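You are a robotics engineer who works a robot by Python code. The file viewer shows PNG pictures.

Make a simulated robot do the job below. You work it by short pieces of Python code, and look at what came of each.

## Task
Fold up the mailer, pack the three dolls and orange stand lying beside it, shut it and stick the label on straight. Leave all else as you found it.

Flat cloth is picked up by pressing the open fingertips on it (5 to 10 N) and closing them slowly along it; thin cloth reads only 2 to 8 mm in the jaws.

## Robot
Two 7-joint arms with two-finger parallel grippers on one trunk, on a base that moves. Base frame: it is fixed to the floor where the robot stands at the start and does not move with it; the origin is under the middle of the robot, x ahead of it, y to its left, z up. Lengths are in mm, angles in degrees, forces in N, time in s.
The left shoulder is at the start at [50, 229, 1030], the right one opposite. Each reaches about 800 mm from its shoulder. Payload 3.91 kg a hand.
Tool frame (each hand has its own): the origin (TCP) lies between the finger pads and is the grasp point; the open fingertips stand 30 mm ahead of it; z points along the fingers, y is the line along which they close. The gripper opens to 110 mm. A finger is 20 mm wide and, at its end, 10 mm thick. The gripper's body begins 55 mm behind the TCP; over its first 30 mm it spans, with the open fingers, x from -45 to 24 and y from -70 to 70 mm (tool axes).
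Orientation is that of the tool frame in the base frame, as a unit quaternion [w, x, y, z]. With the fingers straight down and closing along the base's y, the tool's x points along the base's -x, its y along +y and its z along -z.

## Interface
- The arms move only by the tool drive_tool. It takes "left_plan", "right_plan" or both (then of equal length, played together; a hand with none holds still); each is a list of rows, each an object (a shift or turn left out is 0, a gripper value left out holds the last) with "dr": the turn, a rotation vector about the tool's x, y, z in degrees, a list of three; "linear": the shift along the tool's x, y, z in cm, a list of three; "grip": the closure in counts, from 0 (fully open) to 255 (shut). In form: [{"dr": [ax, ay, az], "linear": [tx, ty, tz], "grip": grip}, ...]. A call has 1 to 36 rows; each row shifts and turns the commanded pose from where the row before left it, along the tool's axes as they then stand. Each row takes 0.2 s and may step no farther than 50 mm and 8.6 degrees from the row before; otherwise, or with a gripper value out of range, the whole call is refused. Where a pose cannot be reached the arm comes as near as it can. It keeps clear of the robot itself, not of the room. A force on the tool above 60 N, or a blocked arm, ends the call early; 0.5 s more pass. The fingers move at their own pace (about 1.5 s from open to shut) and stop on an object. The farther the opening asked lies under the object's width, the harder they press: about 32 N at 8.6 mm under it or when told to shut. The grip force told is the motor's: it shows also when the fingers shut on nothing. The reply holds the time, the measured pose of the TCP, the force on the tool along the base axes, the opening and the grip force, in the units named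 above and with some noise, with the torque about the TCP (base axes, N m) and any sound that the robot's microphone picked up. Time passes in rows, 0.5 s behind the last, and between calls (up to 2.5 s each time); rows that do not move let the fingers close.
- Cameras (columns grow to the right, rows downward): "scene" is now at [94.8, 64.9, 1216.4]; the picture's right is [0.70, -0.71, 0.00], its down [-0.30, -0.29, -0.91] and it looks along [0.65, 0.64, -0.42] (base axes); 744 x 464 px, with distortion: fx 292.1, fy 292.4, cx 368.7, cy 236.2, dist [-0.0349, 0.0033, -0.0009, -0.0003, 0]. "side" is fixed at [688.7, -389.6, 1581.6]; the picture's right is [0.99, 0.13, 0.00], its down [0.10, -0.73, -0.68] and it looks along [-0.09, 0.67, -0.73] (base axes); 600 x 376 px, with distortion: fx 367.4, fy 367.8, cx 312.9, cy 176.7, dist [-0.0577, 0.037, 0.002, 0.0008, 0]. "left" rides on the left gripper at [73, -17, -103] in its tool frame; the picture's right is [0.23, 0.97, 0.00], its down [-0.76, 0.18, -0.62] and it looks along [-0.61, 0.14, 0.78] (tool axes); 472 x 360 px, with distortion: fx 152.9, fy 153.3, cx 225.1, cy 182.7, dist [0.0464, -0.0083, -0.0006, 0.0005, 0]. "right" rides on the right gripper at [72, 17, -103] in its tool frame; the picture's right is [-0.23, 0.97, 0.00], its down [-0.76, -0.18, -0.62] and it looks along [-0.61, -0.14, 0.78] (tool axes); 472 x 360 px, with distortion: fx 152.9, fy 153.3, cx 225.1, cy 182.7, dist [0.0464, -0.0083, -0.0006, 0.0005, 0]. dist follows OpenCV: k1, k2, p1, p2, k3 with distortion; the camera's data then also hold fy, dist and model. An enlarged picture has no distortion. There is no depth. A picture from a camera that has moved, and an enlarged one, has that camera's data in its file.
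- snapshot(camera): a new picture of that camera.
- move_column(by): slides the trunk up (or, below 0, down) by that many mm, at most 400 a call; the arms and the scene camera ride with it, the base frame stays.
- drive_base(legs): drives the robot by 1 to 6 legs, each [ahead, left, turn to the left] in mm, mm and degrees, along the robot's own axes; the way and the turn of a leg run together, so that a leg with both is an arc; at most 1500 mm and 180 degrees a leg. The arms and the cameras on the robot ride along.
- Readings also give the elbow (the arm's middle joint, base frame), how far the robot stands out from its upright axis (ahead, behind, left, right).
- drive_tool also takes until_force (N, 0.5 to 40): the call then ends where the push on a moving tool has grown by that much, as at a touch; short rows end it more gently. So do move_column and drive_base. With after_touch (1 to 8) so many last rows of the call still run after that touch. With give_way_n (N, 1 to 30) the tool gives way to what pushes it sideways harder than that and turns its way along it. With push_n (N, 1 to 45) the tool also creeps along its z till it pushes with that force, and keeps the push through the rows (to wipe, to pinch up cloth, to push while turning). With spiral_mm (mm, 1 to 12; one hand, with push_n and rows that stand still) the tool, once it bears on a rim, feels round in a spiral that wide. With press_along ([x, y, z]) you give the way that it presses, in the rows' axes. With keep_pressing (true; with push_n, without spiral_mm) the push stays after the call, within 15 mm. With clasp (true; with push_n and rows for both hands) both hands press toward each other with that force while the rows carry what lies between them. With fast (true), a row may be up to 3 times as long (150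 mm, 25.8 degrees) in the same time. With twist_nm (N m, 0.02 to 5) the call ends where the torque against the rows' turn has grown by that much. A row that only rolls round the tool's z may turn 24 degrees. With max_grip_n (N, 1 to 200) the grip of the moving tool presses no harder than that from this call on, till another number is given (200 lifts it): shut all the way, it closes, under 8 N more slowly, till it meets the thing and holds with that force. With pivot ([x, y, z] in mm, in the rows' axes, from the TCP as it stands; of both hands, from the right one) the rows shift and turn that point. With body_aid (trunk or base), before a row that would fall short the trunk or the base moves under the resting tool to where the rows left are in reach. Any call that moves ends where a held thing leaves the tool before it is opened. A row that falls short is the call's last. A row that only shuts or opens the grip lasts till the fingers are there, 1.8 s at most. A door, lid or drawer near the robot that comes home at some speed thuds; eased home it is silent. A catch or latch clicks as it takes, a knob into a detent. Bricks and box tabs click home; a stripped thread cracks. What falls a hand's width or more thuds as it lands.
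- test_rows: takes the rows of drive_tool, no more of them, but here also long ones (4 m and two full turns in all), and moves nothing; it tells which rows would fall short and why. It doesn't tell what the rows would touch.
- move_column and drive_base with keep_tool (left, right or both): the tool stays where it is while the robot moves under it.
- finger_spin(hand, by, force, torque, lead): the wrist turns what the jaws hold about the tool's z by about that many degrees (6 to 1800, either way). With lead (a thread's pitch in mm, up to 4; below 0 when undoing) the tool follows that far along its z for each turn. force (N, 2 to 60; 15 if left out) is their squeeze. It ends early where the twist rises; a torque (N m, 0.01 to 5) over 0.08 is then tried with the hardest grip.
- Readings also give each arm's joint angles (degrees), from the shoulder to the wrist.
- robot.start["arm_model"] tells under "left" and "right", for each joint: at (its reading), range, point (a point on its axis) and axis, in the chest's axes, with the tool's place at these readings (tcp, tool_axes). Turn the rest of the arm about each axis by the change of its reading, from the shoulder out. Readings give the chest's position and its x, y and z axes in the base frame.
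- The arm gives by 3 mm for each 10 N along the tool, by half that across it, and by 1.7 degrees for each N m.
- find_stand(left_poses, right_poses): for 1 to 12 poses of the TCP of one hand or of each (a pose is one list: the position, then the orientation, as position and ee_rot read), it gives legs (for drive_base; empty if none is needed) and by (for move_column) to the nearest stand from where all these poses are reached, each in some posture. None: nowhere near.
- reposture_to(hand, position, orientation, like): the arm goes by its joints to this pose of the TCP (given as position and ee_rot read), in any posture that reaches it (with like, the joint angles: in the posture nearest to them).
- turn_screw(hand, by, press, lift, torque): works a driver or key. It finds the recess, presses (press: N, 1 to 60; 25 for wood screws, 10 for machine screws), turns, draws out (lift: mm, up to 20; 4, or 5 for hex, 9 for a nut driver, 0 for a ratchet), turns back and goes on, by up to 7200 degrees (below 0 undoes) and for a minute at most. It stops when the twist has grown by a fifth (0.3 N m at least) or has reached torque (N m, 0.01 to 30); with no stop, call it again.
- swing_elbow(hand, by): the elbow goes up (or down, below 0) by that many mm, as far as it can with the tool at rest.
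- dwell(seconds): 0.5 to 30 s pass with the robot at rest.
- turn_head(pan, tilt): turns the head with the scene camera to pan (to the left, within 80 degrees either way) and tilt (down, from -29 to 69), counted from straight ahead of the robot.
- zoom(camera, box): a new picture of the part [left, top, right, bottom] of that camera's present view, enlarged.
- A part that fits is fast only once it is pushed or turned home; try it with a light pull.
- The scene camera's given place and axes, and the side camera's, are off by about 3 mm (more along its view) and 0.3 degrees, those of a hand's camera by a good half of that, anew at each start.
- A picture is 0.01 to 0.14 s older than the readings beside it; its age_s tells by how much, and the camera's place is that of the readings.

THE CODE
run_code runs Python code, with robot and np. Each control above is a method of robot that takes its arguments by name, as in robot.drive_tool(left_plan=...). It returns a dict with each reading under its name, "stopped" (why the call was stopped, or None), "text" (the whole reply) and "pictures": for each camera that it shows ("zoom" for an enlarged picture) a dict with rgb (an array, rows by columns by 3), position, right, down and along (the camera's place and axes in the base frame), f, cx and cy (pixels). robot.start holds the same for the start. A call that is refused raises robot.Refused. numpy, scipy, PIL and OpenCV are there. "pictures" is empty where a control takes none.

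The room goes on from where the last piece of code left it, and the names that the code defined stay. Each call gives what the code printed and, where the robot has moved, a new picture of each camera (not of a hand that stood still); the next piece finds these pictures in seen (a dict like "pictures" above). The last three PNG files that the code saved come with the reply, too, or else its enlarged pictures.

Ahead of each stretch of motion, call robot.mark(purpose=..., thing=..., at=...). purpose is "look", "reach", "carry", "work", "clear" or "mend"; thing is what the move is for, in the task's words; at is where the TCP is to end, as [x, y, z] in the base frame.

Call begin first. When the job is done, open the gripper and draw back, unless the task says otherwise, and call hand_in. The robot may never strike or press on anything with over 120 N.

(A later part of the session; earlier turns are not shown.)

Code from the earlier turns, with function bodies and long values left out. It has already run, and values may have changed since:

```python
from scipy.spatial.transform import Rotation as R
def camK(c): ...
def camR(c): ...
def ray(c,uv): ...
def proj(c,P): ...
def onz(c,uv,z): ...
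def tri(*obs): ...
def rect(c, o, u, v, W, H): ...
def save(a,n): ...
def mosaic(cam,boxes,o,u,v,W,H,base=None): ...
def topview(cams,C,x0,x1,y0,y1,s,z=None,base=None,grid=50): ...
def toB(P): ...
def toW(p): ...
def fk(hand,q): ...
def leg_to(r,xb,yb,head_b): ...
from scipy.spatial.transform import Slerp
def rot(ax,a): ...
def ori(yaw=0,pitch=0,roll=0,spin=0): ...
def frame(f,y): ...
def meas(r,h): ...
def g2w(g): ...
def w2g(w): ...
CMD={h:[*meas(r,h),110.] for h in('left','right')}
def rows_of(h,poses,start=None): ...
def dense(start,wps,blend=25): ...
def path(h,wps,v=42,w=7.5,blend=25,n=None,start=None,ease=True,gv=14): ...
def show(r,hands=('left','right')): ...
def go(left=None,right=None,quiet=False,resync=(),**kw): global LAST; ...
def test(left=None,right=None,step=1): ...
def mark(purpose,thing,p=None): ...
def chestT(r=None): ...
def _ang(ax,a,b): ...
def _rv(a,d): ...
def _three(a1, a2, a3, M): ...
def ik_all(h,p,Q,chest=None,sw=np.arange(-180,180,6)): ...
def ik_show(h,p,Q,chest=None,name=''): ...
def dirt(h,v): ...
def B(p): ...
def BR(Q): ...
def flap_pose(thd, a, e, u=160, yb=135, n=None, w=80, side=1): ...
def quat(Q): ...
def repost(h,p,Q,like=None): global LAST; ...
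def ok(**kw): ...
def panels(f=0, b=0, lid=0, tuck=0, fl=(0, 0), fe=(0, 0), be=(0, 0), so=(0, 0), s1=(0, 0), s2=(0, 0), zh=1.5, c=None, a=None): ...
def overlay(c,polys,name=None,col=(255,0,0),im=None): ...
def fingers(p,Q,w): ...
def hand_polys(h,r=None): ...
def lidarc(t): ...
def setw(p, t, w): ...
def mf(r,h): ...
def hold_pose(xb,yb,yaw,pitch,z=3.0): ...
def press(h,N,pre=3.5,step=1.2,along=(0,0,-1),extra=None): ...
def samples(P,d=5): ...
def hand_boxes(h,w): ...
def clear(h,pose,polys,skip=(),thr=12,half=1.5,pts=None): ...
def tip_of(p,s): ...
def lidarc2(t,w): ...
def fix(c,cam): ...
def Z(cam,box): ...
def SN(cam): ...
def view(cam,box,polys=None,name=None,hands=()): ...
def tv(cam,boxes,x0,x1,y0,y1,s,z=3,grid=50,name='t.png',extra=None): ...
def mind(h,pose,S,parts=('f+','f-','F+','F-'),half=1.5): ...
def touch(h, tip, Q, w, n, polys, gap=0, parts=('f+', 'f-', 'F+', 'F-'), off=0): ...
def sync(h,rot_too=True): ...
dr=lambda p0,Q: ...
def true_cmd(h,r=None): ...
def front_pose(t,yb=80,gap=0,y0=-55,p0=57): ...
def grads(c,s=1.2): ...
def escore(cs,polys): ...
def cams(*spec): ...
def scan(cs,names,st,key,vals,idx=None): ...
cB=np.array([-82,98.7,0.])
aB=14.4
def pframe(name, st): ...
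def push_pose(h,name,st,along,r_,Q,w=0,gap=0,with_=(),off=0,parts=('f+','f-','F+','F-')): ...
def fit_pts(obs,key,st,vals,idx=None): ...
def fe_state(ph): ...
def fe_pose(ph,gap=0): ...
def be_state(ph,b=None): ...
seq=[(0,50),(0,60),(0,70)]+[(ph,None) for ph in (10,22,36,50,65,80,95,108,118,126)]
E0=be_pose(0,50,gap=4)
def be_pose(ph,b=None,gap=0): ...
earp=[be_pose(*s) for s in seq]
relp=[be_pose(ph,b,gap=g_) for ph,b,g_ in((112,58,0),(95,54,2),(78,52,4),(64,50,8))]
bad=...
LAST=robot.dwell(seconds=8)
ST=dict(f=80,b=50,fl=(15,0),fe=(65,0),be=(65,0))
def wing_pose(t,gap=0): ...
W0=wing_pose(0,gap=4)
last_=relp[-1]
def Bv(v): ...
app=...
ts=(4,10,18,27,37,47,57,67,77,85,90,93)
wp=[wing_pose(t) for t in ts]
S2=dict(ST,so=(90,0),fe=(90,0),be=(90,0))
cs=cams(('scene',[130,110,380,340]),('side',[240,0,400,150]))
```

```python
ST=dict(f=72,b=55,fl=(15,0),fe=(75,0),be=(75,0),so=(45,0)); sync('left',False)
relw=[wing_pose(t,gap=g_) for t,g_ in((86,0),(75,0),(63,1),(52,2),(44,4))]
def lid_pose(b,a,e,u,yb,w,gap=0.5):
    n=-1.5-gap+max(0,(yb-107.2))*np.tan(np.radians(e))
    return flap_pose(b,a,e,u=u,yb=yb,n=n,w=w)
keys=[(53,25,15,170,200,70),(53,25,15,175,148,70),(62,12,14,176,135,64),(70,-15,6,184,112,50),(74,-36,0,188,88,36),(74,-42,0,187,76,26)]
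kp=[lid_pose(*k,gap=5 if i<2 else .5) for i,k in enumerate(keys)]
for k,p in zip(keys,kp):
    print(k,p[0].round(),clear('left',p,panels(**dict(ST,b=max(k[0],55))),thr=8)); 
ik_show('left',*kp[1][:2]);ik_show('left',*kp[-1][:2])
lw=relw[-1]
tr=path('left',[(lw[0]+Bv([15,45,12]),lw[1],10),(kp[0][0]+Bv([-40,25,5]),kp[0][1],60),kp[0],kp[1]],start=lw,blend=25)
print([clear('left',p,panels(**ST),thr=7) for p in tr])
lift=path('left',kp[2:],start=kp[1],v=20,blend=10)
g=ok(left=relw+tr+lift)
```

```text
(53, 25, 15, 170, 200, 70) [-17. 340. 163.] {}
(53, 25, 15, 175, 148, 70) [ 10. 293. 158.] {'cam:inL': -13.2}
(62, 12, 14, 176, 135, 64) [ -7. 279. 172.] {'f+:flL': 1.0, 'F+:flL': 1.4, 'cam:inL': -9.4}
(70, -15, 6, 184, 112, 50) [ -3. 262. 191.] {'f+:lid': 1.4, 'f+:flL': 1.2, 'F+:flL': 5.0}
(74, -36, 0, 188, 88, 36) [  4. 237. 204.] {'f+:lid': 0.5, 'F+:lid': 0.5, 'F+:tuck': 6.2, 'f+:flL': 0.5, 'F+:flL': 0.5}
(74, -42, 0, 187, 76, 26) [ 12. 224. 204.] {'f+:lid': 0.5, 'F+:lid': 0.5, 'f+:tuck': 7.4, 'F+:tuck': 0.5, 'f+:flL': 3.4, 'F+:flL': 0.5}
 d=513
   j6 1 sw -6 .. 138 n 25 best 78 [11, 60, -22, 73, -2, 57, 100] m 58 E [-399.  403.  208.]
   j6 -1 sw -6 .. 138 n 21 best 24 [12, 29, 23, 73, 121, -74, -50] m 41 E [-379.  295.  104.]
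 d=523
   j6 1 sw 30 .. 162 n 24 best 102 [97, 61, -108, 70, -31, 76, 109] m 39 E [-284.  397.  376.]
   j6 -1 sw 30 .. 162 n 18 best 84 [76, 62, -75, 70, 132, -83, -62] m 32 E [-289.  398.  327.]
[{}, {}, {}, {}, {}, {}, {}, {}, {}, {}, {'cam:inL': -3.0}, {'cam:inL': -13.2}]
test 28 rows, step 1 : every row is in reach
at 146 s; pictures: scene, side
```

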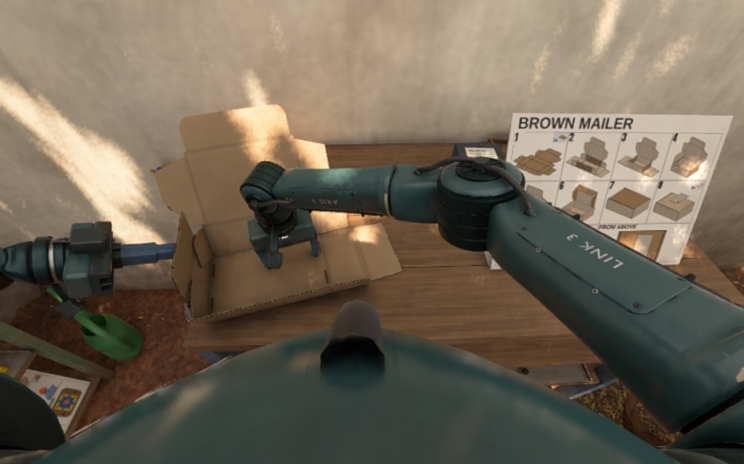

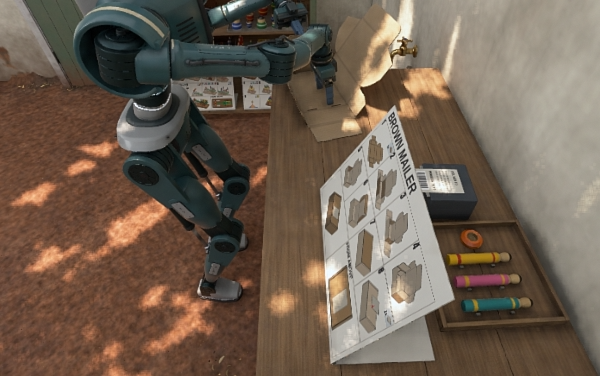

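```python
keys=[(53,-3,15,175,200,70),(53,-3,15,172,146,70),(62,-12,14,175,134,64),(70,-26,6,184,112,50),(74,-38,0,188,88,36),(74,-42,0,187,76,26)]
kp=[lid_pose(*k,gap=5 if i<2 else .5) for i,k in enumerate(keys)]
for k,p in zip(keys,kp):
    for so in (42,55): print(k,so,{a:b for a,b in clear('left',p,panels(**dict(ST,b=max(k[0],55),so=(so,0))),thr=12).items() if a[0] not in 'fF'})
ik_show('left',*kp[1][:2])
tr=path('left',[(lw[0]+Bv([15,45,15]),lw[1],10),(kp[0][0]+Bv([-40,25,8]),kp[0][1],60),kp[0]],start=lw,blend=25)
print([clear('left',p,panels(**ST),thr=7) for p in tr])
lift=path('left',kp[1:],start=kp[0],v=20,blend=10)
mark('reach','mailer lid',kp[-1][0])
if ok(left=relw+tr+lift):
    r=go(left=relw+tr)
    cs=cams(('scene',[110,110,380,340]),('side',[240,0,420,150]))
    scan(cs,['beR','lid','flR','tuck'],ST,'b',np.arange(35,85,.5)); scan(cs[:1],['soL','inL'],ST,'so',np.arange(25,75,1.),0); scan(cs[:1],['front','feR'],ST,'f',np.arange(68,95,.5))
    overlay(cs[0][0],panels(**ST),'a.png')
```

```text
(53, -3, 15, 175, 200, 70) 42 {}
(53, -3, 15, 175, 200, 70) 55 {}
(53, -3, 15, 172, 146, 70) 42 {}
(53, -3, 15, 172, 146, 70) 55 {}
(62, -12, 14, 175, 134, 64) 42 {}
(62, -12, 14, 175, 134, 64) 55 {}
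(70, -26, 6, 184, 112, 50) 42 {}
(70, -26, 6, 184, 112, 50) 55 {}
(74, -38, 0, 188, 88, 36) 42 {}
(74, -38, 0, 188, 88, 36) 55 {}
(74, -42, 0, 187, 76, 26) 42 {}
(74, -42, 0, 187, 76, 26) 55 {}
 d=536
   j6 1 sw -6 .. 132 n 24 best 108 [74, 71, -99, 65, 3, 67, 105] m 48 E [-334.  422.  325.]
   j6 -1 sw -6 .. 132 n 19 best 54 [25, 53, -8, 65, 128, -79, -48] m 36 E [-351.  382.  199.]
[{}, {}, {}, {}, {}, {}, {}, {}, {}]
test 25 rows, step 1 : every row is in reach
t 149.0 stopped: None
 left: p [ -6.6 341.3 177.5] -cmd [ 0.1 -3.8 -1.1] rot err [-0.3  0.4 -0.5] F [ 0.4 -0.7  0.5] T [ 0.    0.01 -0.01] w 69.5 gf 0.1 q [24, 49, 8, 61, 117, -92, -45] elb [-348.  375.  185.]
 right: p [-50.6  52.3  32.2] -cmd [-0.7  0.   0.2] rot err [-0.1 -0.1  0. ] F [ 2.9  1.1 16.5] T [-0.13 -0.03 -0.04] w 85.9 gf 0.1 q [76, -16, -100, 54, -102, 74, -125] elb [-187. -223.  291.]
  | left joints allow a turn about the tool's z of: [130.0, -230.0]
  | stops so far: 1
b None best 55.0 score 81.3 median 55.9
so 0 best 40.0 score 20.2 median 9.9
f None best 69.0 score 28.4 median 16.7
at 149 s; pictures: scene, left, side, a.png
```

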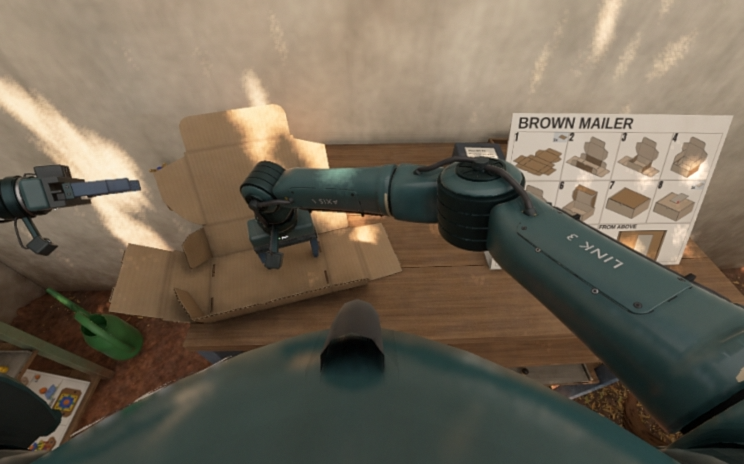

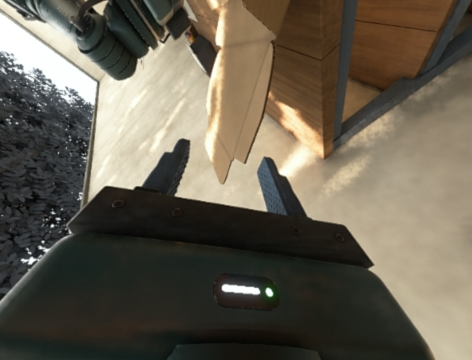

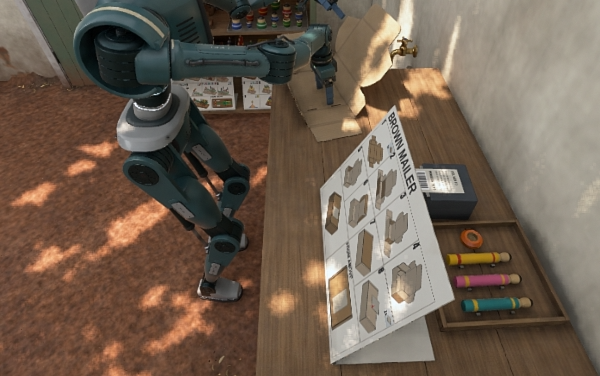

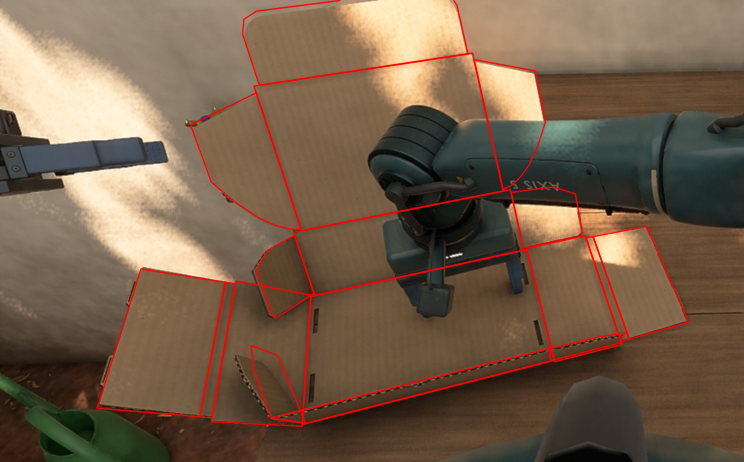

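```python
sync('left')
lift=path('left',kp[1:],v=20,blend=10)
pe=lift[-1]
cl=[setw(pe,0,w) for w in (18,10,4)]
pin=setw(pe,0,3.5); cl+=[(pin[0],pin[1],0)]*3
mark('work','mailer lid',pin[0])
r=go(left=lift+cl)
ST['b']=74; ST['fl']=(0,0)
cs=cams(('scene',[110,90,380,340]),('side',[240,0,420,150]))
scan(cs,['beR','lid','flR','tuck'],ST,'b',np.arange(60,85,.5)); overlay(cs[0][0],panels(**ST),'a.png');overlay(cs[1][0],panels(**ST),'b.png');
```

```text
t 152.8 stopped: None
 left: p [ 22.1 228.6 201.6] -cmd [-0.4  1.6  1.1] rot err [-0.3  0.3  0.1] F [0.2 0.5 0.3] T [ 0.05 -0.01  0.03] w 2.5 gf 31.4 q [50, 44, -18, 66, 97, -105, -54] elb [-266.  345.  232.]
 right: p [-50.6  52.3  32.2] -cmd [-0.7  0.   0.2] rot err [-0.1 -0.1  0. ] F [ 3.4  0.9 15.9] T [-0.11 -0.01 -0.05] w 85.9 gf 0.0 q [76, -16, -100, 54, -102, 74, -125] elb [-188. -224.  286.]
  | left_mean force: [0.62, 0.42, 0.58]
  | right_mean force: [2.45, 1.62, 15.57]
  | left joints allow a turn about the tool's z of: [110.0, -230.0]
  | stops so far: 1
b None best 74.0 score 81.5 median 57.8
at 153 s; pictures: scene, left, side, a.png, b.png
```

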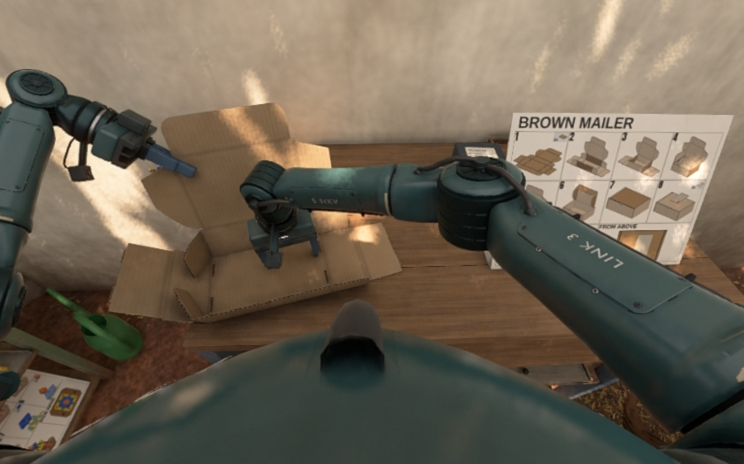

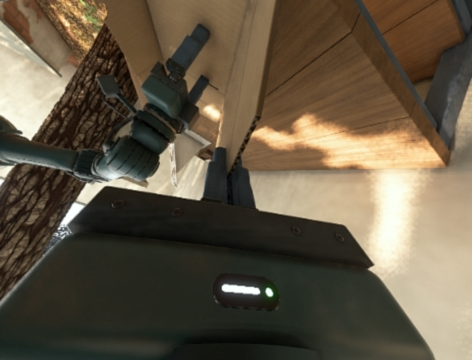

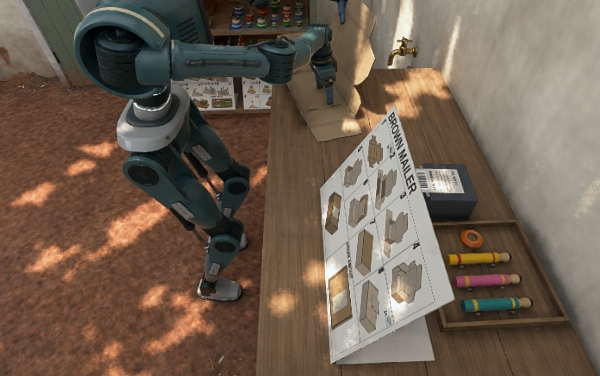

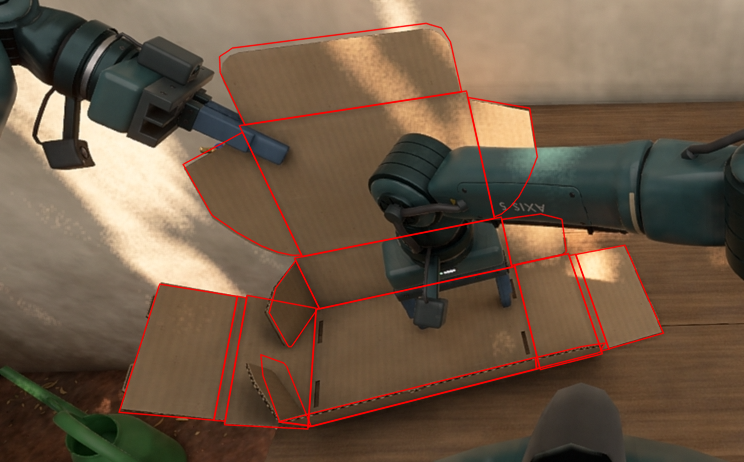

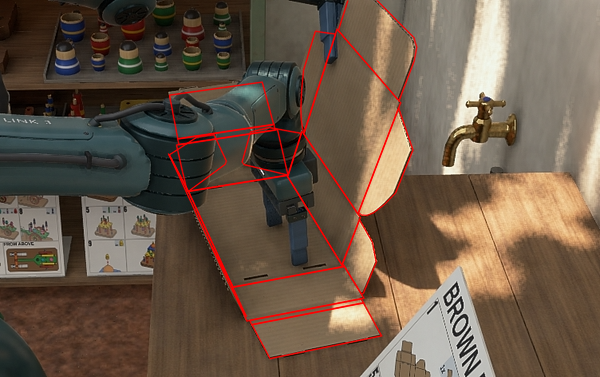

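```python
sync('left'); CMD['left'][2]=0; sync('right')
def relB(pose): Rb=rot('z',aB); return (Rb.T@(pose[0]-cB),Rb.T@pose[1],pose[2])
def absB(rel,c=None,a=None): 
    Rb=rot('z',aB if a is None else a); return ((cB if c is None else c)+Rb@rel[0],Rb@rel[1],rel[2])
Lrel=relB(CMD['left']); c_old,a_old=cB.copy(),aB
out1=(CMD['right'][0]+Bv([-8,-5,88]),CMD['right'][1],60)
ST=dict(f=69,b=74,fl=(0,0),fe=(65,0),be=(71,0),so=(40,0))
cB=np.array([-85,88,0.]); aB=3
def fr_state(ph): return dict(ST,f=np.interp(ph,[0,8,60,100,148],[70,82,84,78,68]),fe=(65,ph))
def fr_pose(ph,gap=0,st=None):
    Q=BR(ori(pitch=np.interp(ph,[0,90,148],[32,5,-12]),roll=np.interp(ph,[0,90,148],[32,35,18])))
    return push_pose('right','feR',st or fr_state(ph),29,47,Q,w=1,gap=gap)
phf=(0,8,20,35,50,65,80,95,110,123,135,143,148)
frp=[fr_pose(ph) for ph in phf]
for ph,fp in list(zip(phf,frp))[::2]: print(ph,relB((fp[0]+30*fp[1][:,2],fp[1],0))[0].round(),clear('right',fp,panels(**fr_state(ph)),thr=10))
def br_state(ph): return dict(ST,fe=(65,75),be=(71,ph))
def br_pose(ph,gap=0):
    Q=BR(ori(pitch=np.interp(ph,[0,60,128],[-10,0,22]),roll=np.interp(ph,[0,60,128],[50,45,38])))
    return push_pose('right','beR',br_state(ph),28,47,Q,w=1,gap=gap)
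phb=(0,10,22,36,50,65,80,95,108,120,128,132)
brp=[br_pose(ph) for ph in phb]
for ph,fp in list(zip(phb,brp)): print(ph,relB((fp[0]+30*fp[1][:,2],fp[1],0))[0].round(),clear('right',fp,panels(**br_state(ph)),thr=10))
for p in (frp[0],frp[-1],brp[0],brp[-1]): ik_show('right',*p[:2])
ik_show('left',*absB(Lrel)[:2])
c_new,a_new=cB.copy(),aB; cB,aB=c_old,a_old
```

```text
0 [ -97. -162.   25.] {'f+:feR': 1.2, 'f-:feR': 0.1, 'F+:feR': 5.0, 'F-:feR': 3.3}
20 [ -74. -163.   31.] {'f+:feR': 0.2, 'f-:feR': 1.2, 'F+:feR': 9.9}
50 [ -52. -156.   33.] {'f+:feR': 0.8, 'f-:feR': 6.1}
80 [ -37. -135.   37.] {'f+:feR': 1.0, 'f-:feR': 8.8}
110 [ -36. -111.   41.] {'f+:feR': 0.9, 'f-:feR': 8.5, 'F+:feR': 9.8}
135 [-46. -91.  43.] {'f+:feR': -0.2, 'f-:feR': 5.0}
148 [-55. -81.  41.] {'f+:feR': -0.1, 'f-:feR': 3.8}
0 [  99. -162.   24.] {'f+:beR': 1.8, 'f-:beR': 2.7, 'F+:beR': 0.0, 'F-:beR': 1.2}
10 [  89. -164.   27.] {'f+:beR': 0.9, 'f-:beR': 3.1, 'F+:beR': 0.1, 'F-:beR': 3.4}
22 [  79. -164.   30.] {'f+:beR': 0.1, 'f-:beR': 3.9, 'F+:beR': 2.0, 'F-:beR': 7.5}
36 [  68. -162.   33.] {'f+:beR': 0.9, 'f-:beR': 6.0, 'F+:beR': 5.2}
50 [  58. -157.   36.] {'f+:beR': 0.4, 'f-:beR': 7.4, 'F+:beR': 8.1}
65 [  48. -147.   39.] {'f+:beR': 0.0, 'f-:beR': 8.2}
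80 [  41. -134.   41.] {'f+:beR': -0.0, 'f-:beR': 8.0}
95 [  38. -121.   42.] {'f+:beR': 0.3, 'f-:beR': 8.1}
108 [  37. -111.   42.] {'f+:beR': 0.5, 'f-:beR': 6.9}
120 [  39. -101.   41.] {'f+:beR': 0.9, 'f-:beR': 5.3}
128 [ 42. -94.  40.] {'f+:beR': 0.5, 'f-:beR': 4.1}
132 [ 44. -91.  40.] {'f+:beR': 0.4, 'f-:beR': 3.4}
 d=297
   j6 1 sw 0 .. 84 n 15 best 42 [19, 32, -60, 129, -158, 66, -122] m 6 E [-379. -469.  107.]
   j6 -1 sw -6 .. 132 n 24 best -6 [-11, 0, -28, 129, 15, -80, 14] m 15 E [-515. -308.   53.]
 d=476
   j6 1 sw 12 .. 156 n 25 best 78 [71, 8, -88, 85, -91, 74, -108] m 31 E [-181. -347.  263.]
   j6 -1 sw 12 .. 144 n 23 best 78 [71, 8, -88, 85, 89, -74, 72] m 31 E [-181. -347.  263.]
 d=571
   j6 1 sw -6 .. 144 n 21 best 42 [52, 8, -46, 50, -91, 79, -159] m 13 E [-221. -352.  184.]
   j6 -1 sw -6 .. 144 n 22 best 78 [66, 14, -82, 50, 123, -64, 17] m 37 E [-196. -383.  239.]
 d=449
   j6 1 sw -6 .. 144 n 25 best 78 [65, 21, -88, 93, -118, 41, -117] m 44 E [-206. -416.  238.]
   j6 -1 sw -6 .. 144 n 25 best 78 [65, 21, -88, 93, 62, -41, 63] m 44 E [-206. -416.  238.]
 d=565
   j6 1 sw 36 .. 132 n 17 best 108 [96, 47, -112, 52, -26, 87, 99] m 28 E [-226.  346.  379.]
   j6 -1 sw 36 .. 114 n 14 best 90 [85, 48, -88, 52, 138, -91, -74] m 24 E [-230.  350.  342.]
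at 153 s; pictures: none, as the robot has not moved
```

```python
cB,aB=c_new.copy(),a_new
E0=fr_pose(0,gap=6,st=dict(ST,f=66))
Lnew=absB(Lrel); Lnew=(Lnew[0]+[0,0,0.5],Lnew[1],0)
w1=path('right',[out1],v=40)
w2=path('right',[(E0[0]+Bv([-8,-8,78]),E0[1],1),E0],start=w1[-1],blend=30)
wl=[tuple(CMD['left'])]*len(w1)+path('left',[Lnew],n=len(w2)-3)
print(len(w1),len(w2),len(wl)); print([clear('right',p,panels(**ST),thr=7) for p in w2])
relf=[fr_pose(ph,gap=g_,st=dict(ST,f=69,fe=(65,ph))) for ph,g_ in((135,0),(118,1),(100,2),(82,4),(68,8))]
g=ok(left=wl,right=w1+w2+frp+relf)
if g:
    mark('reach','mailer ear',E0[0]); r=go(left=wl,right=w1+w2)
    cs=cams(('scene',[130,90,420,340]),('side',[240,0,420,150]))
    overlay(cs[0][0],panels(**ST),'a.png');overlay(cs[1][0],panels(**ST),'b.png');
else: cB,aB=c_old,a_old
```

```text
4 8 9
[{}, {}, {}, {}, {}, {}, {'f+:feR': 3.1, 'f-:feR': 2.2}, {}]
test 30 rows, step 1 : every row is in reach
t 155.7 stopped: None
 left: p [ 46.1 198.1 206.1] -cmd [3.4 3.3 4. ] rot err [-1.8 -0.4  1. ] F [6.7 5.4 4.2] T [ 0.17 -0.84  0.32] w 2.7 gf 31.9 q [62, 39, -30, 54, 98, -108, -66] elb [-227.  318.  258.]
 right: p [-197.9  -98.9   43.7] -cmd [-4.9 -2.8  1.5] rot err [-0.2  0.8  0.3] F [-7.8 -6.8  4.7] T [-0.09  0.08  0.01] w 0.0 gf 24.9 q [58, 38, -101, 131, -164, 54, -84] elb [-266. -499.  224.]
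  | left joints allow a turn about the tool's z of: [100.0, -240.0]
  | right joints allow a turn about the tool's z of: [220.0, -90.0]
  | stops so far: 1
at 156 s; pictures: scene, right, left, side, a.png, b.png
```

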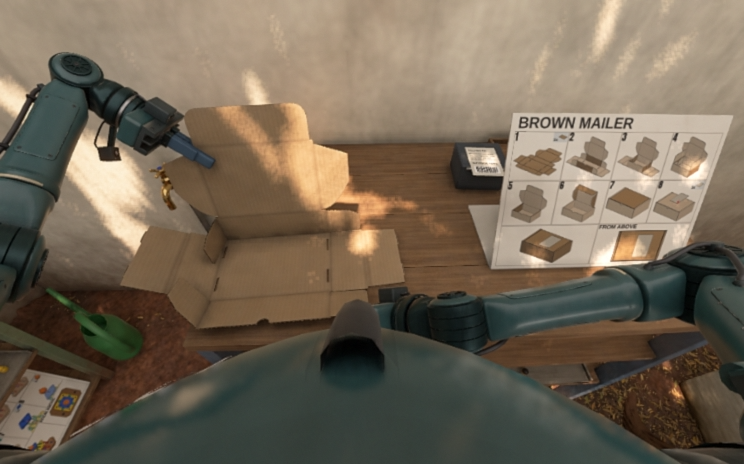

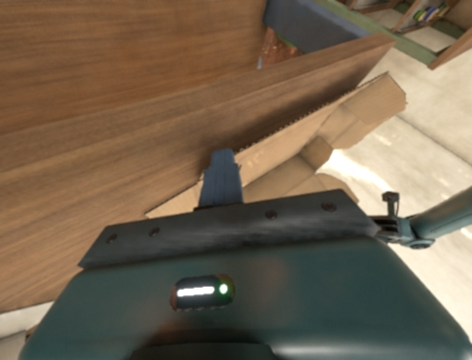

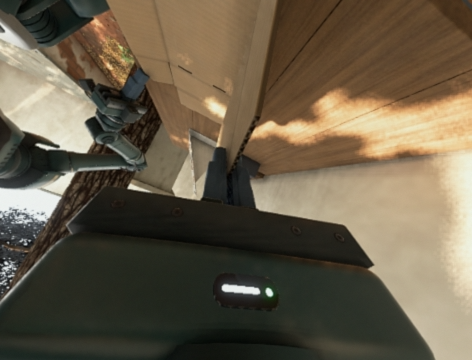

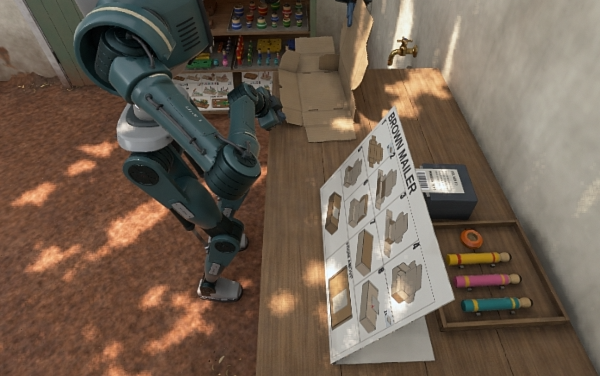

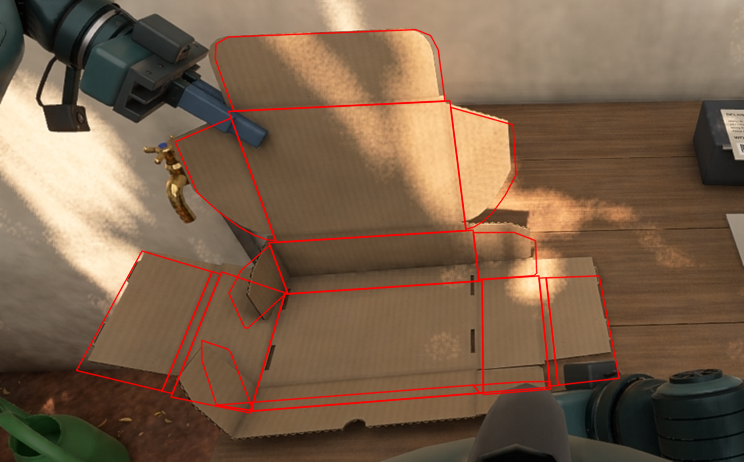

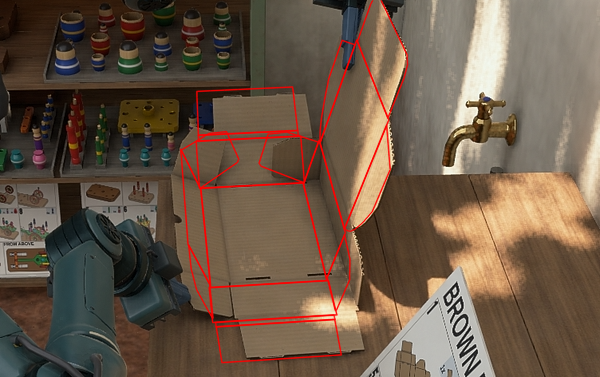

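```python
view('side',[240,60,380,150],[],name='a.png',hands=['right']);view('right',[120,90,340,250],[],name='b.png',hands=['right'])
tv('scene',[[x,y,x+124,y+77] for y in (215,275) for x in (115,200,300)],-280,60,-220,400,0.5,name='c.png');
```

```text
at 156 s; pictures: a.png, b.png, c.png
```

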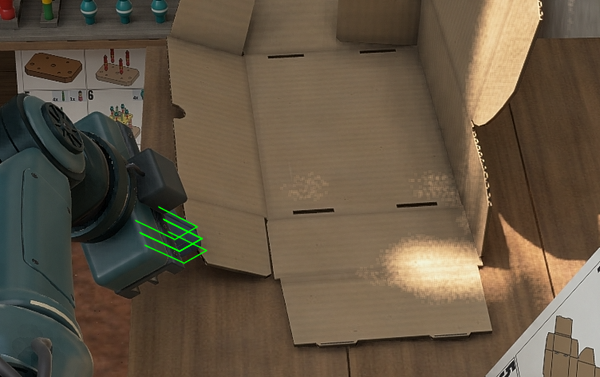

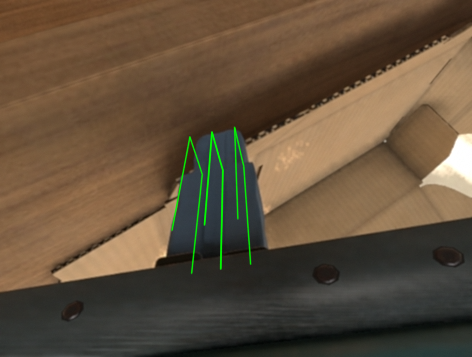

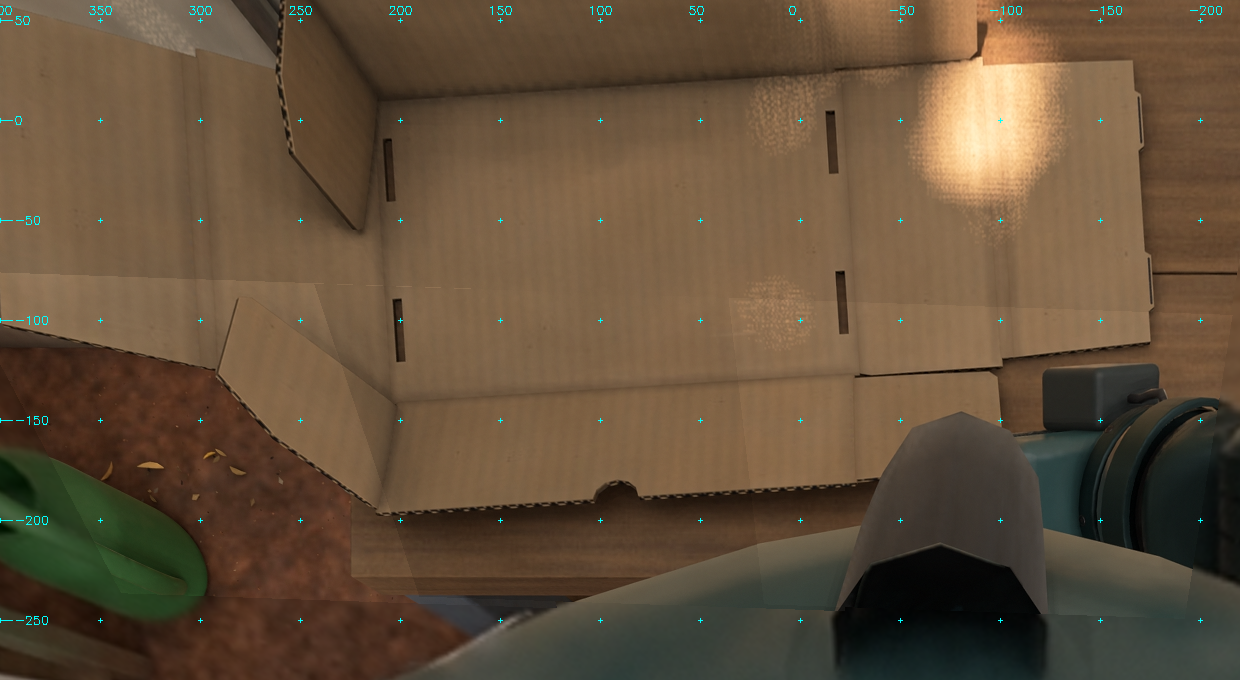

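```python
p0,Q0,_=CMD['right']
pl=path('right',[(p0+[-26,-16,6],Q0,1)],v=10)
mark('mend','mailer front wall',pl[-1][0])
if ok(right=pl):
    r=go(right=pl+[pl[-1]]*3)
    tv('scene',[[x,y,x+124,y+77] for y in (215,275) for x in (115,200,300)],-280,60,-220,400,0.5,name='c.png');view('side',[240,0,420,150],[],name='a.png',hands=['right'])
```

```text
test 5 rows, step 1 : every row is in reach
t 157.4 stopped: None
 left: p [ 43.1 195.4 202.4] -cmd [0.3 0.6 0.3] rot err [-0.2 -0.4  0.2] F [ 1.2 -0.4  2.7] T [ 0.11 -0.07  0.  ] w 2.2 gf 32.3 q [62, 38, -30, 53, 98, -109, -65] elb [-223.  313.  260.]
 right: p [-218.7 -111.3   48.3] -cmd [0.4 0.8 0.1] rot err [-0.1  0.5  0.2] F [-0.1  0.2  0.9] T [ 0.02  0.03 -0.01] w 0.0 gf 24.6 q [36, 42, -82, 136, -164, 60, -101] elb [-332. -516.  166.]
  | left_mean force: [1.09, 0.01, 2.96]
  | right_mean force: [0.33, 0.05, 0.21]
  | right joints allow a turn about the tool's z of: [170.0, -70.0]
  | stops so far: 1
at 157 s; pictures: scene, right, left, side, c.png, a.png
```

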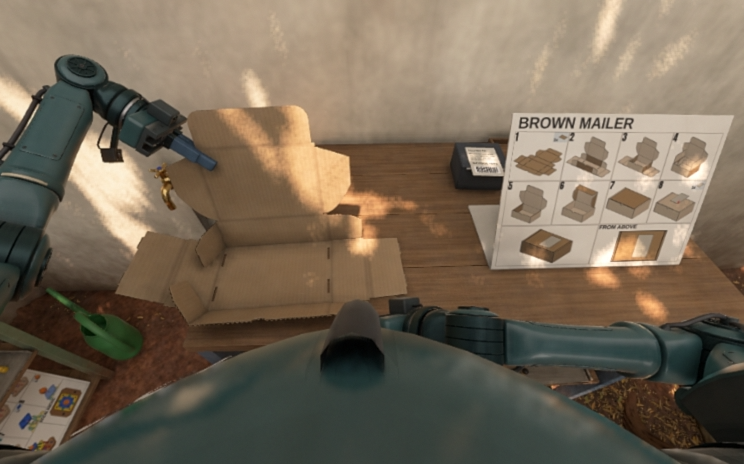

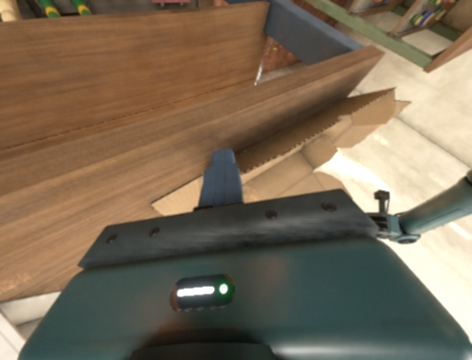

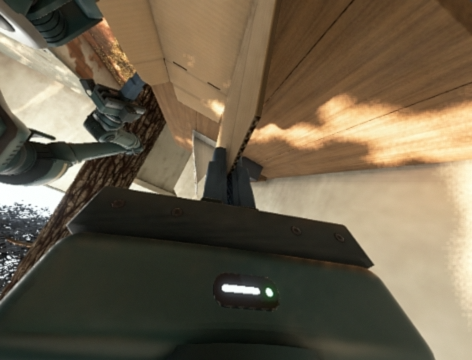

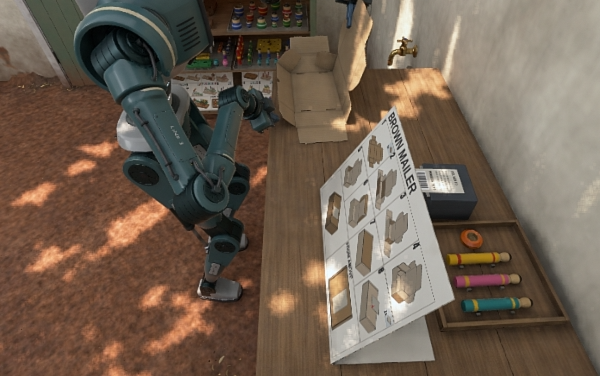

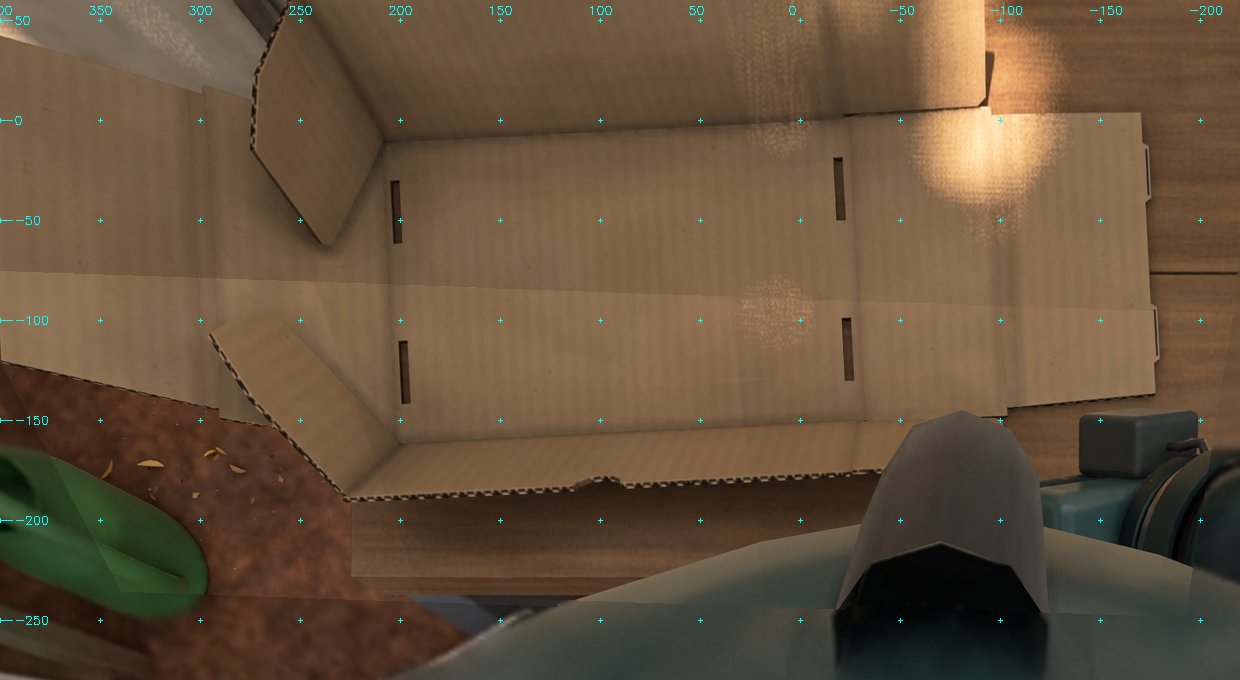

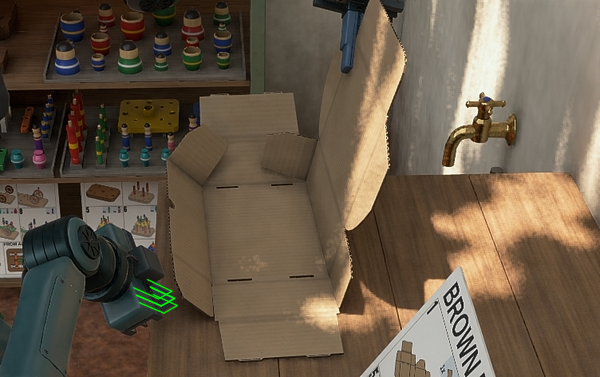

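```python
cB=np.array([-80.3,89.3,0.]); aB=2.9
cs=cams(('scene',[130,90,420,340]),('side',[240,0,420,150]))
ST=dict(f=50,b=77,lid=-4,fl=(0,0),fe=(65,0),be=(71,0),so=(40,0))
scan(cs,['beR'],ST,'b',np.arange(65,95,.5));scan(cs,['lid','flR'],ST,'lid',np.arange(-20,10,.5));scan(cs,['front','feR'],ST,'f',np.arange(30,58,.5))
scan(cs,['feL'],ST,'fe',np.arange(40,100,1.),0);scan(cs,['beL'],ST,'be',np.arange(40,100,1.),0);scan(cs,['soL','inL'],ST,'so',np.arange(25,60,1.),0);scan(cs[1:],['feR'],ST,'fe',np.arange(-30,30,1.),1)
overlay(cs[0][0],panels(**ST),'a.png');overlay(cs[1][0],panels(**ST),'b.png'); print(clear('right',(*meas(LAST,'right'),1),panels(**ST),thr=20))
```

```text
b None best 77.0 score 17.4 median 13.3
lid None best -2.5 score 51.2 median 41.2
f None best 44.5 score 51.4 median 36.5
fe 0 best 65.0 score 13.8 median 11.4
be 0 best 70.0 score 14.5 median 10.0
so 0 best 33.0 score 38.4 median 25.3
fe 1 best -1.0 score 8.6 median 4.6
{'f+:feR': 10.1, 'f-:feR': 11.1, 'f-:table': 16.6}
at 157 s; pictures: a.png, b.png
```

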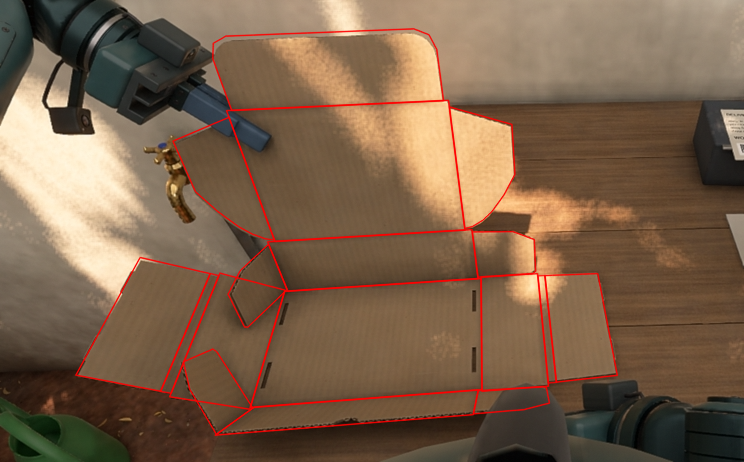

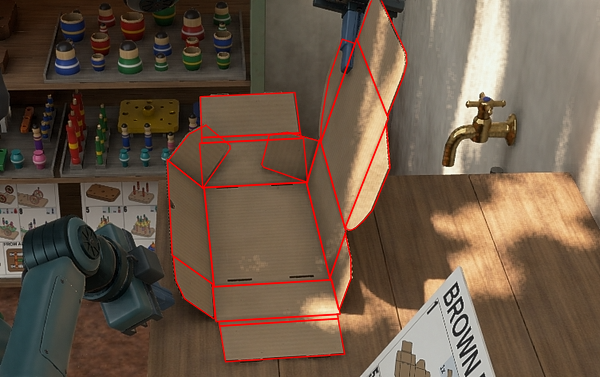

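```python
ST=dict(f=44.5,b=77,lid=-2.5,fl=(0,0),fe=(65,0),be=(70,0),so=(33,0))
sync('right'); CMD['right'][2]=1
def oriF(az,tilt,yaw=0):
    # fingers lean 'tilt' from straight down toward azimuth 'az'; 'yaw' is the hand's heading before leaning
    return rot([np.sin(np.radians(az)),-np.cos(np.radians(az)),0],tilt)@ori(yaw=yaw)
def fr_state(ph): return dict(ST,f=np.interp(ph,[0,6,60,100,135],[46,53,55,51,46]),fe=(65,ph))
def fr_pose(ph,gap=0,st=None,yaw0=15):
    Q=BR(oriF(np.interp(ph,[0,60,135],[52,70,105]),np.interp(ph,[0,60,135],[54,50,40]),np.interp(ph,[0,135],[yaw0,10])))
    return push_pose('right','feR',st or fr_state(ph),38,49,Q,w=1,gap=gap)
def tipB(fp): return relB((fp[0]+30*fp[1][:,2],fp[1],0))[0].round()
for y0 in (0,20,40):
    fp=fr_pose(0,gap=2,st=ST,yaw0=y0); print(y0,tipB(fp),clear('right',fp,panels(**ST),thr=12)); ik_show('right',*fp[:2])
for ph in (10,40,70,100,120,135):
    fp=fr_pose(ph); print(ph,tipB(fp),clear('right',fp,panels(**fr_state(ph)),thr=10))
print(tipB(CMD['right']))
```

```text
0 [-115. -164.   15.] {'f+:feR': 2.0, 'f-:feR': 5.3, 'F+:feR': 2.1, 'F-:feR': 4.3, 'f+:table': 10.8, 'f-:table': 3.8, 'body:table': 8.8}
 d=298
   j6 1 sw -6 .. 126 n 13 best 0 [-17, 9, -27, 129, -154, 62, -158] m 10 E [-548. -356.   63.]
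   j6 -1 sw -6 .. 126 n 23 best -6 [-20, 4, -24, 129, 26, -64, 16] m 15 E [-560. -330.   64.]
20 [-115. -164.   16.] {'f+:feR': 3.4, 'f-:feR': 3.0, 'F+:feR': 2.7, 'F-:feR': 2.0, 'f+:table': 9.7, 'f-:table': 4.9}
 d=298
   j6 1 sw 12 .. 126 n 10 best 18 [-8, 23, -38, 129, -156, 55, -161] m 8 E [-502. -425.   71.]
   j6 -1 sw -6 .. 126 n 23 best -6 [-19, 4, -24, 129, 26, -64, -4] m 15 E [-559. -330.   63.]
40 [-117. -164.   13.] {'f+:feR': 8.4, 'f-:feR': 4.2, 'F+:feR': 7.7, 'F-:feR': 2.0, 'f+:table': 5.6, 'f-:table': 3.7}
 d=298
   j6 1 sw -6 .. 120 n 9 best -6 [-20, 5, -24, 129, -154, 64, 156] m 10 E [-562. -332.   64.]
   j6 -1 sw -6 .. 120 n 22 best -6 [-20, 5, -24, 129, 26, -64, -24] m 15 E [-562. -332.   64.]
10 [-101. -166.   30.] {'f+:feR': 0.1, 'f-:feR': 1.2, 'F+:feR': 4.4, 'F-:feR': 4.3}
40 [ -81. -162.   44.] {'f+:feR': 0.5, 'f-:feR': 5.2}
70 [ -64. -143.   57.] {'f+:feR': 0.2, 'f-:feR': 7.7}
100 [ -61. -115.   62.] {'f+:feR': 0.1, 'f-:feR': 6.9}
120 [-66. -98.  61.] {'f+:feR': 1.0, 'f-:feR': 5.3}
135 [-73. -86.  57.] {'f+:feR': 1.0, 'f-:feR': 3.8}
[-135. -177.   27.]
at 157 s; pictures: none, as the robot has not moved
```

```python
def fr_state(ph): return dict(ST,f=np.interp(ph,[0,5,60,100,135],[46,56,56,52,47]),fe=(65,ph))
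def fr_pose(ph,gap=0,st=None):
    Q=BR(oriF(np.interp(ph,[0,60,135],[56,72,105]),np.interp(ph,[0,60,135],[47,46,38]),np.interp(ph,[0,135],[5,5])))
    return push_pose('right','feR',st or fr_state(ph),np.interp(ph,[0,30],[42,36]),49,Q,w=1,gap=gap)
def dense_clear(h,poses,st,thr=8,start=None,k=3,ignore=()):
    prev=start or CMD[h]; pn=panels(**st); out={}
    for i,p in enumerate(poses):
        sl=Slerp([0,1],R.from_matrix([prev[1],p[1]]))
        for s in np.arange(1,k+1)/k:
            for kk,v in clear(h,(prev[0]+(p[0]-prev[0])*s,sl(s).as_matrix(),prev[2]+(p[2]-prev[2])*s),pn,thr=thr).items():
                if kk.split(':')[1] not in ignore and v<out.get(kk,(99,))[0]: out[kk]=(v,i)
        prev=p
    return out
E0=fr_pose(0,gap=3,st=ST); print(tipB(E0),clear('right',E0,panels(**ST),thr=12))
app=path('right',[(E0[0]+Bv([-10,-4,0]),E0[1],1),E0],v=14,blend=5)
print(dense_clear('right',app,ST))
phf=(0,2,5,14,26,40,55,70,85,100,113,124,131,135)
frp=[fr_pose(ph) for ph in phf]
for ph,fp in list(zip(phf,frp))[::2]: print(ph,tipB(fp),clear('right',fp,panels(**fr_state(ph)),thr=10))
g=ok(right=app+frp)
```

```text
[-121. -164.   16.] {'f+:feR': 3.0, 'f-:feR': 5.4, 'F+:feR': 3.7, 'F-:feR': 4.8, 'f+:table': 11.6, 'f-:table': 5.3}
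{'f-:table': (5.3, 2), 'f+:feR': (3.0, 2), 'F+:feR': (3.7, 2), 'f-:feR': (5.4, 2), 'F-:feR': (4.8, 2)}
0 [-117. -164.   20.] {'f+:feR': 0.0, 'f-:feR': 2.2, 'F+:feR': 2.5, 'F-:feR': 2.6, 'f-:table': 9.1}
5 [-106. -165.   30.] {'f+:feR': 0.1, 'f-:feR': 2.3, 'F+:feR': 4.2, 'F-:feR': 4.0}
26 [ -90. -166.   36.] {'f+:feR': 0.7, 'f-:feR': 5.6, 'F+:feR': 5.1, 'F-:feR': 9.5}
55 [ -69. -154.   49.] {'f+:feR': 0.5, 'f-:feR': 7.3, 'F+:feR': 9.3}
85 [ -59. -130.   59.] {'f+:feR': -0.1, 'f-:feR': 8.4}
113 [ -61. -105.   60.] {'f+:feR': 0.3, 'f-:feR': 6.1}
131 [-69. -89.  57.] {'f+:feR': 0.3, 'f-:feR': 4.0}
test 17 rows, step 1 : every row is in reach
at 157 s; pictures: scene, side
```

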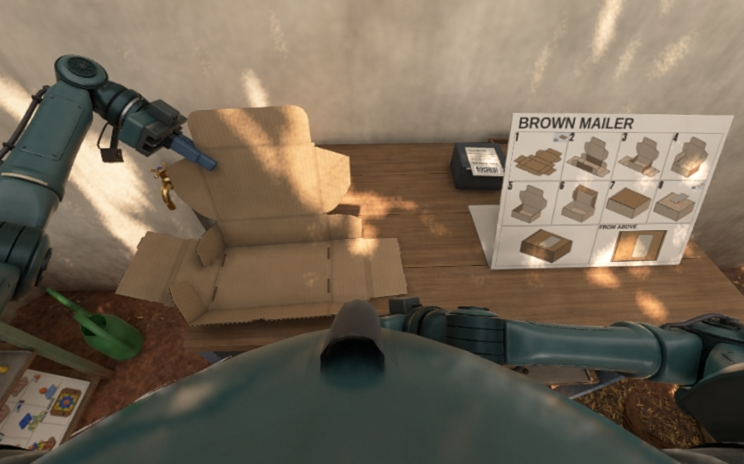

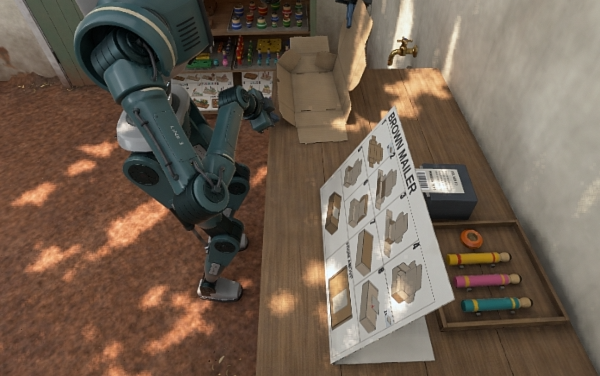

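```python
mark('work','mailer ear',frp[-1][0])
r=go(right=app+frp+[frp[-1]]*3)
view('scene',[250,200,430,340],panels(**fr_state(135)),name='a.png');view('side',[240,50,380,150],panels(**fr_state(135)),name='b.png');
```

```text
t 161.5 stopped: None
 left: p [ 44.1 195.9 202.6] -cmd [1.3 1.1 0.5] rot err [ 0.2 -0.   0.3] F [0.4 3.4 3.5] T [ 0.15 -0.03 -0.23] w 2.2 gf 32.1 q [62, 38, -31, 52, 98, -109, -66] elb [-221.  318.  259.]
 right: p [-141.3  -18.2   79.9] -cmd [-0.1 -0.2  1. ] rot err [ 0.1 -0.2  0. ] F [ 1.5 -0.2  0. ] T [-0.02  0.01  0.01] w 0.0 gf 24.8 q [62, 20, -80, 97, -93, 62, -120] elb [-210. -410.  220.]
  | left_mean force: [0.9, 1.94, 3.28]
  | right_mean force: [0.02, -1.26, 0.33]
  | right joints allow a turn about the tool's z of: [290.0, -50.0]
  | stops so far: 1
at 162 s; pictures: scene, right, side, a.png, b.png
```

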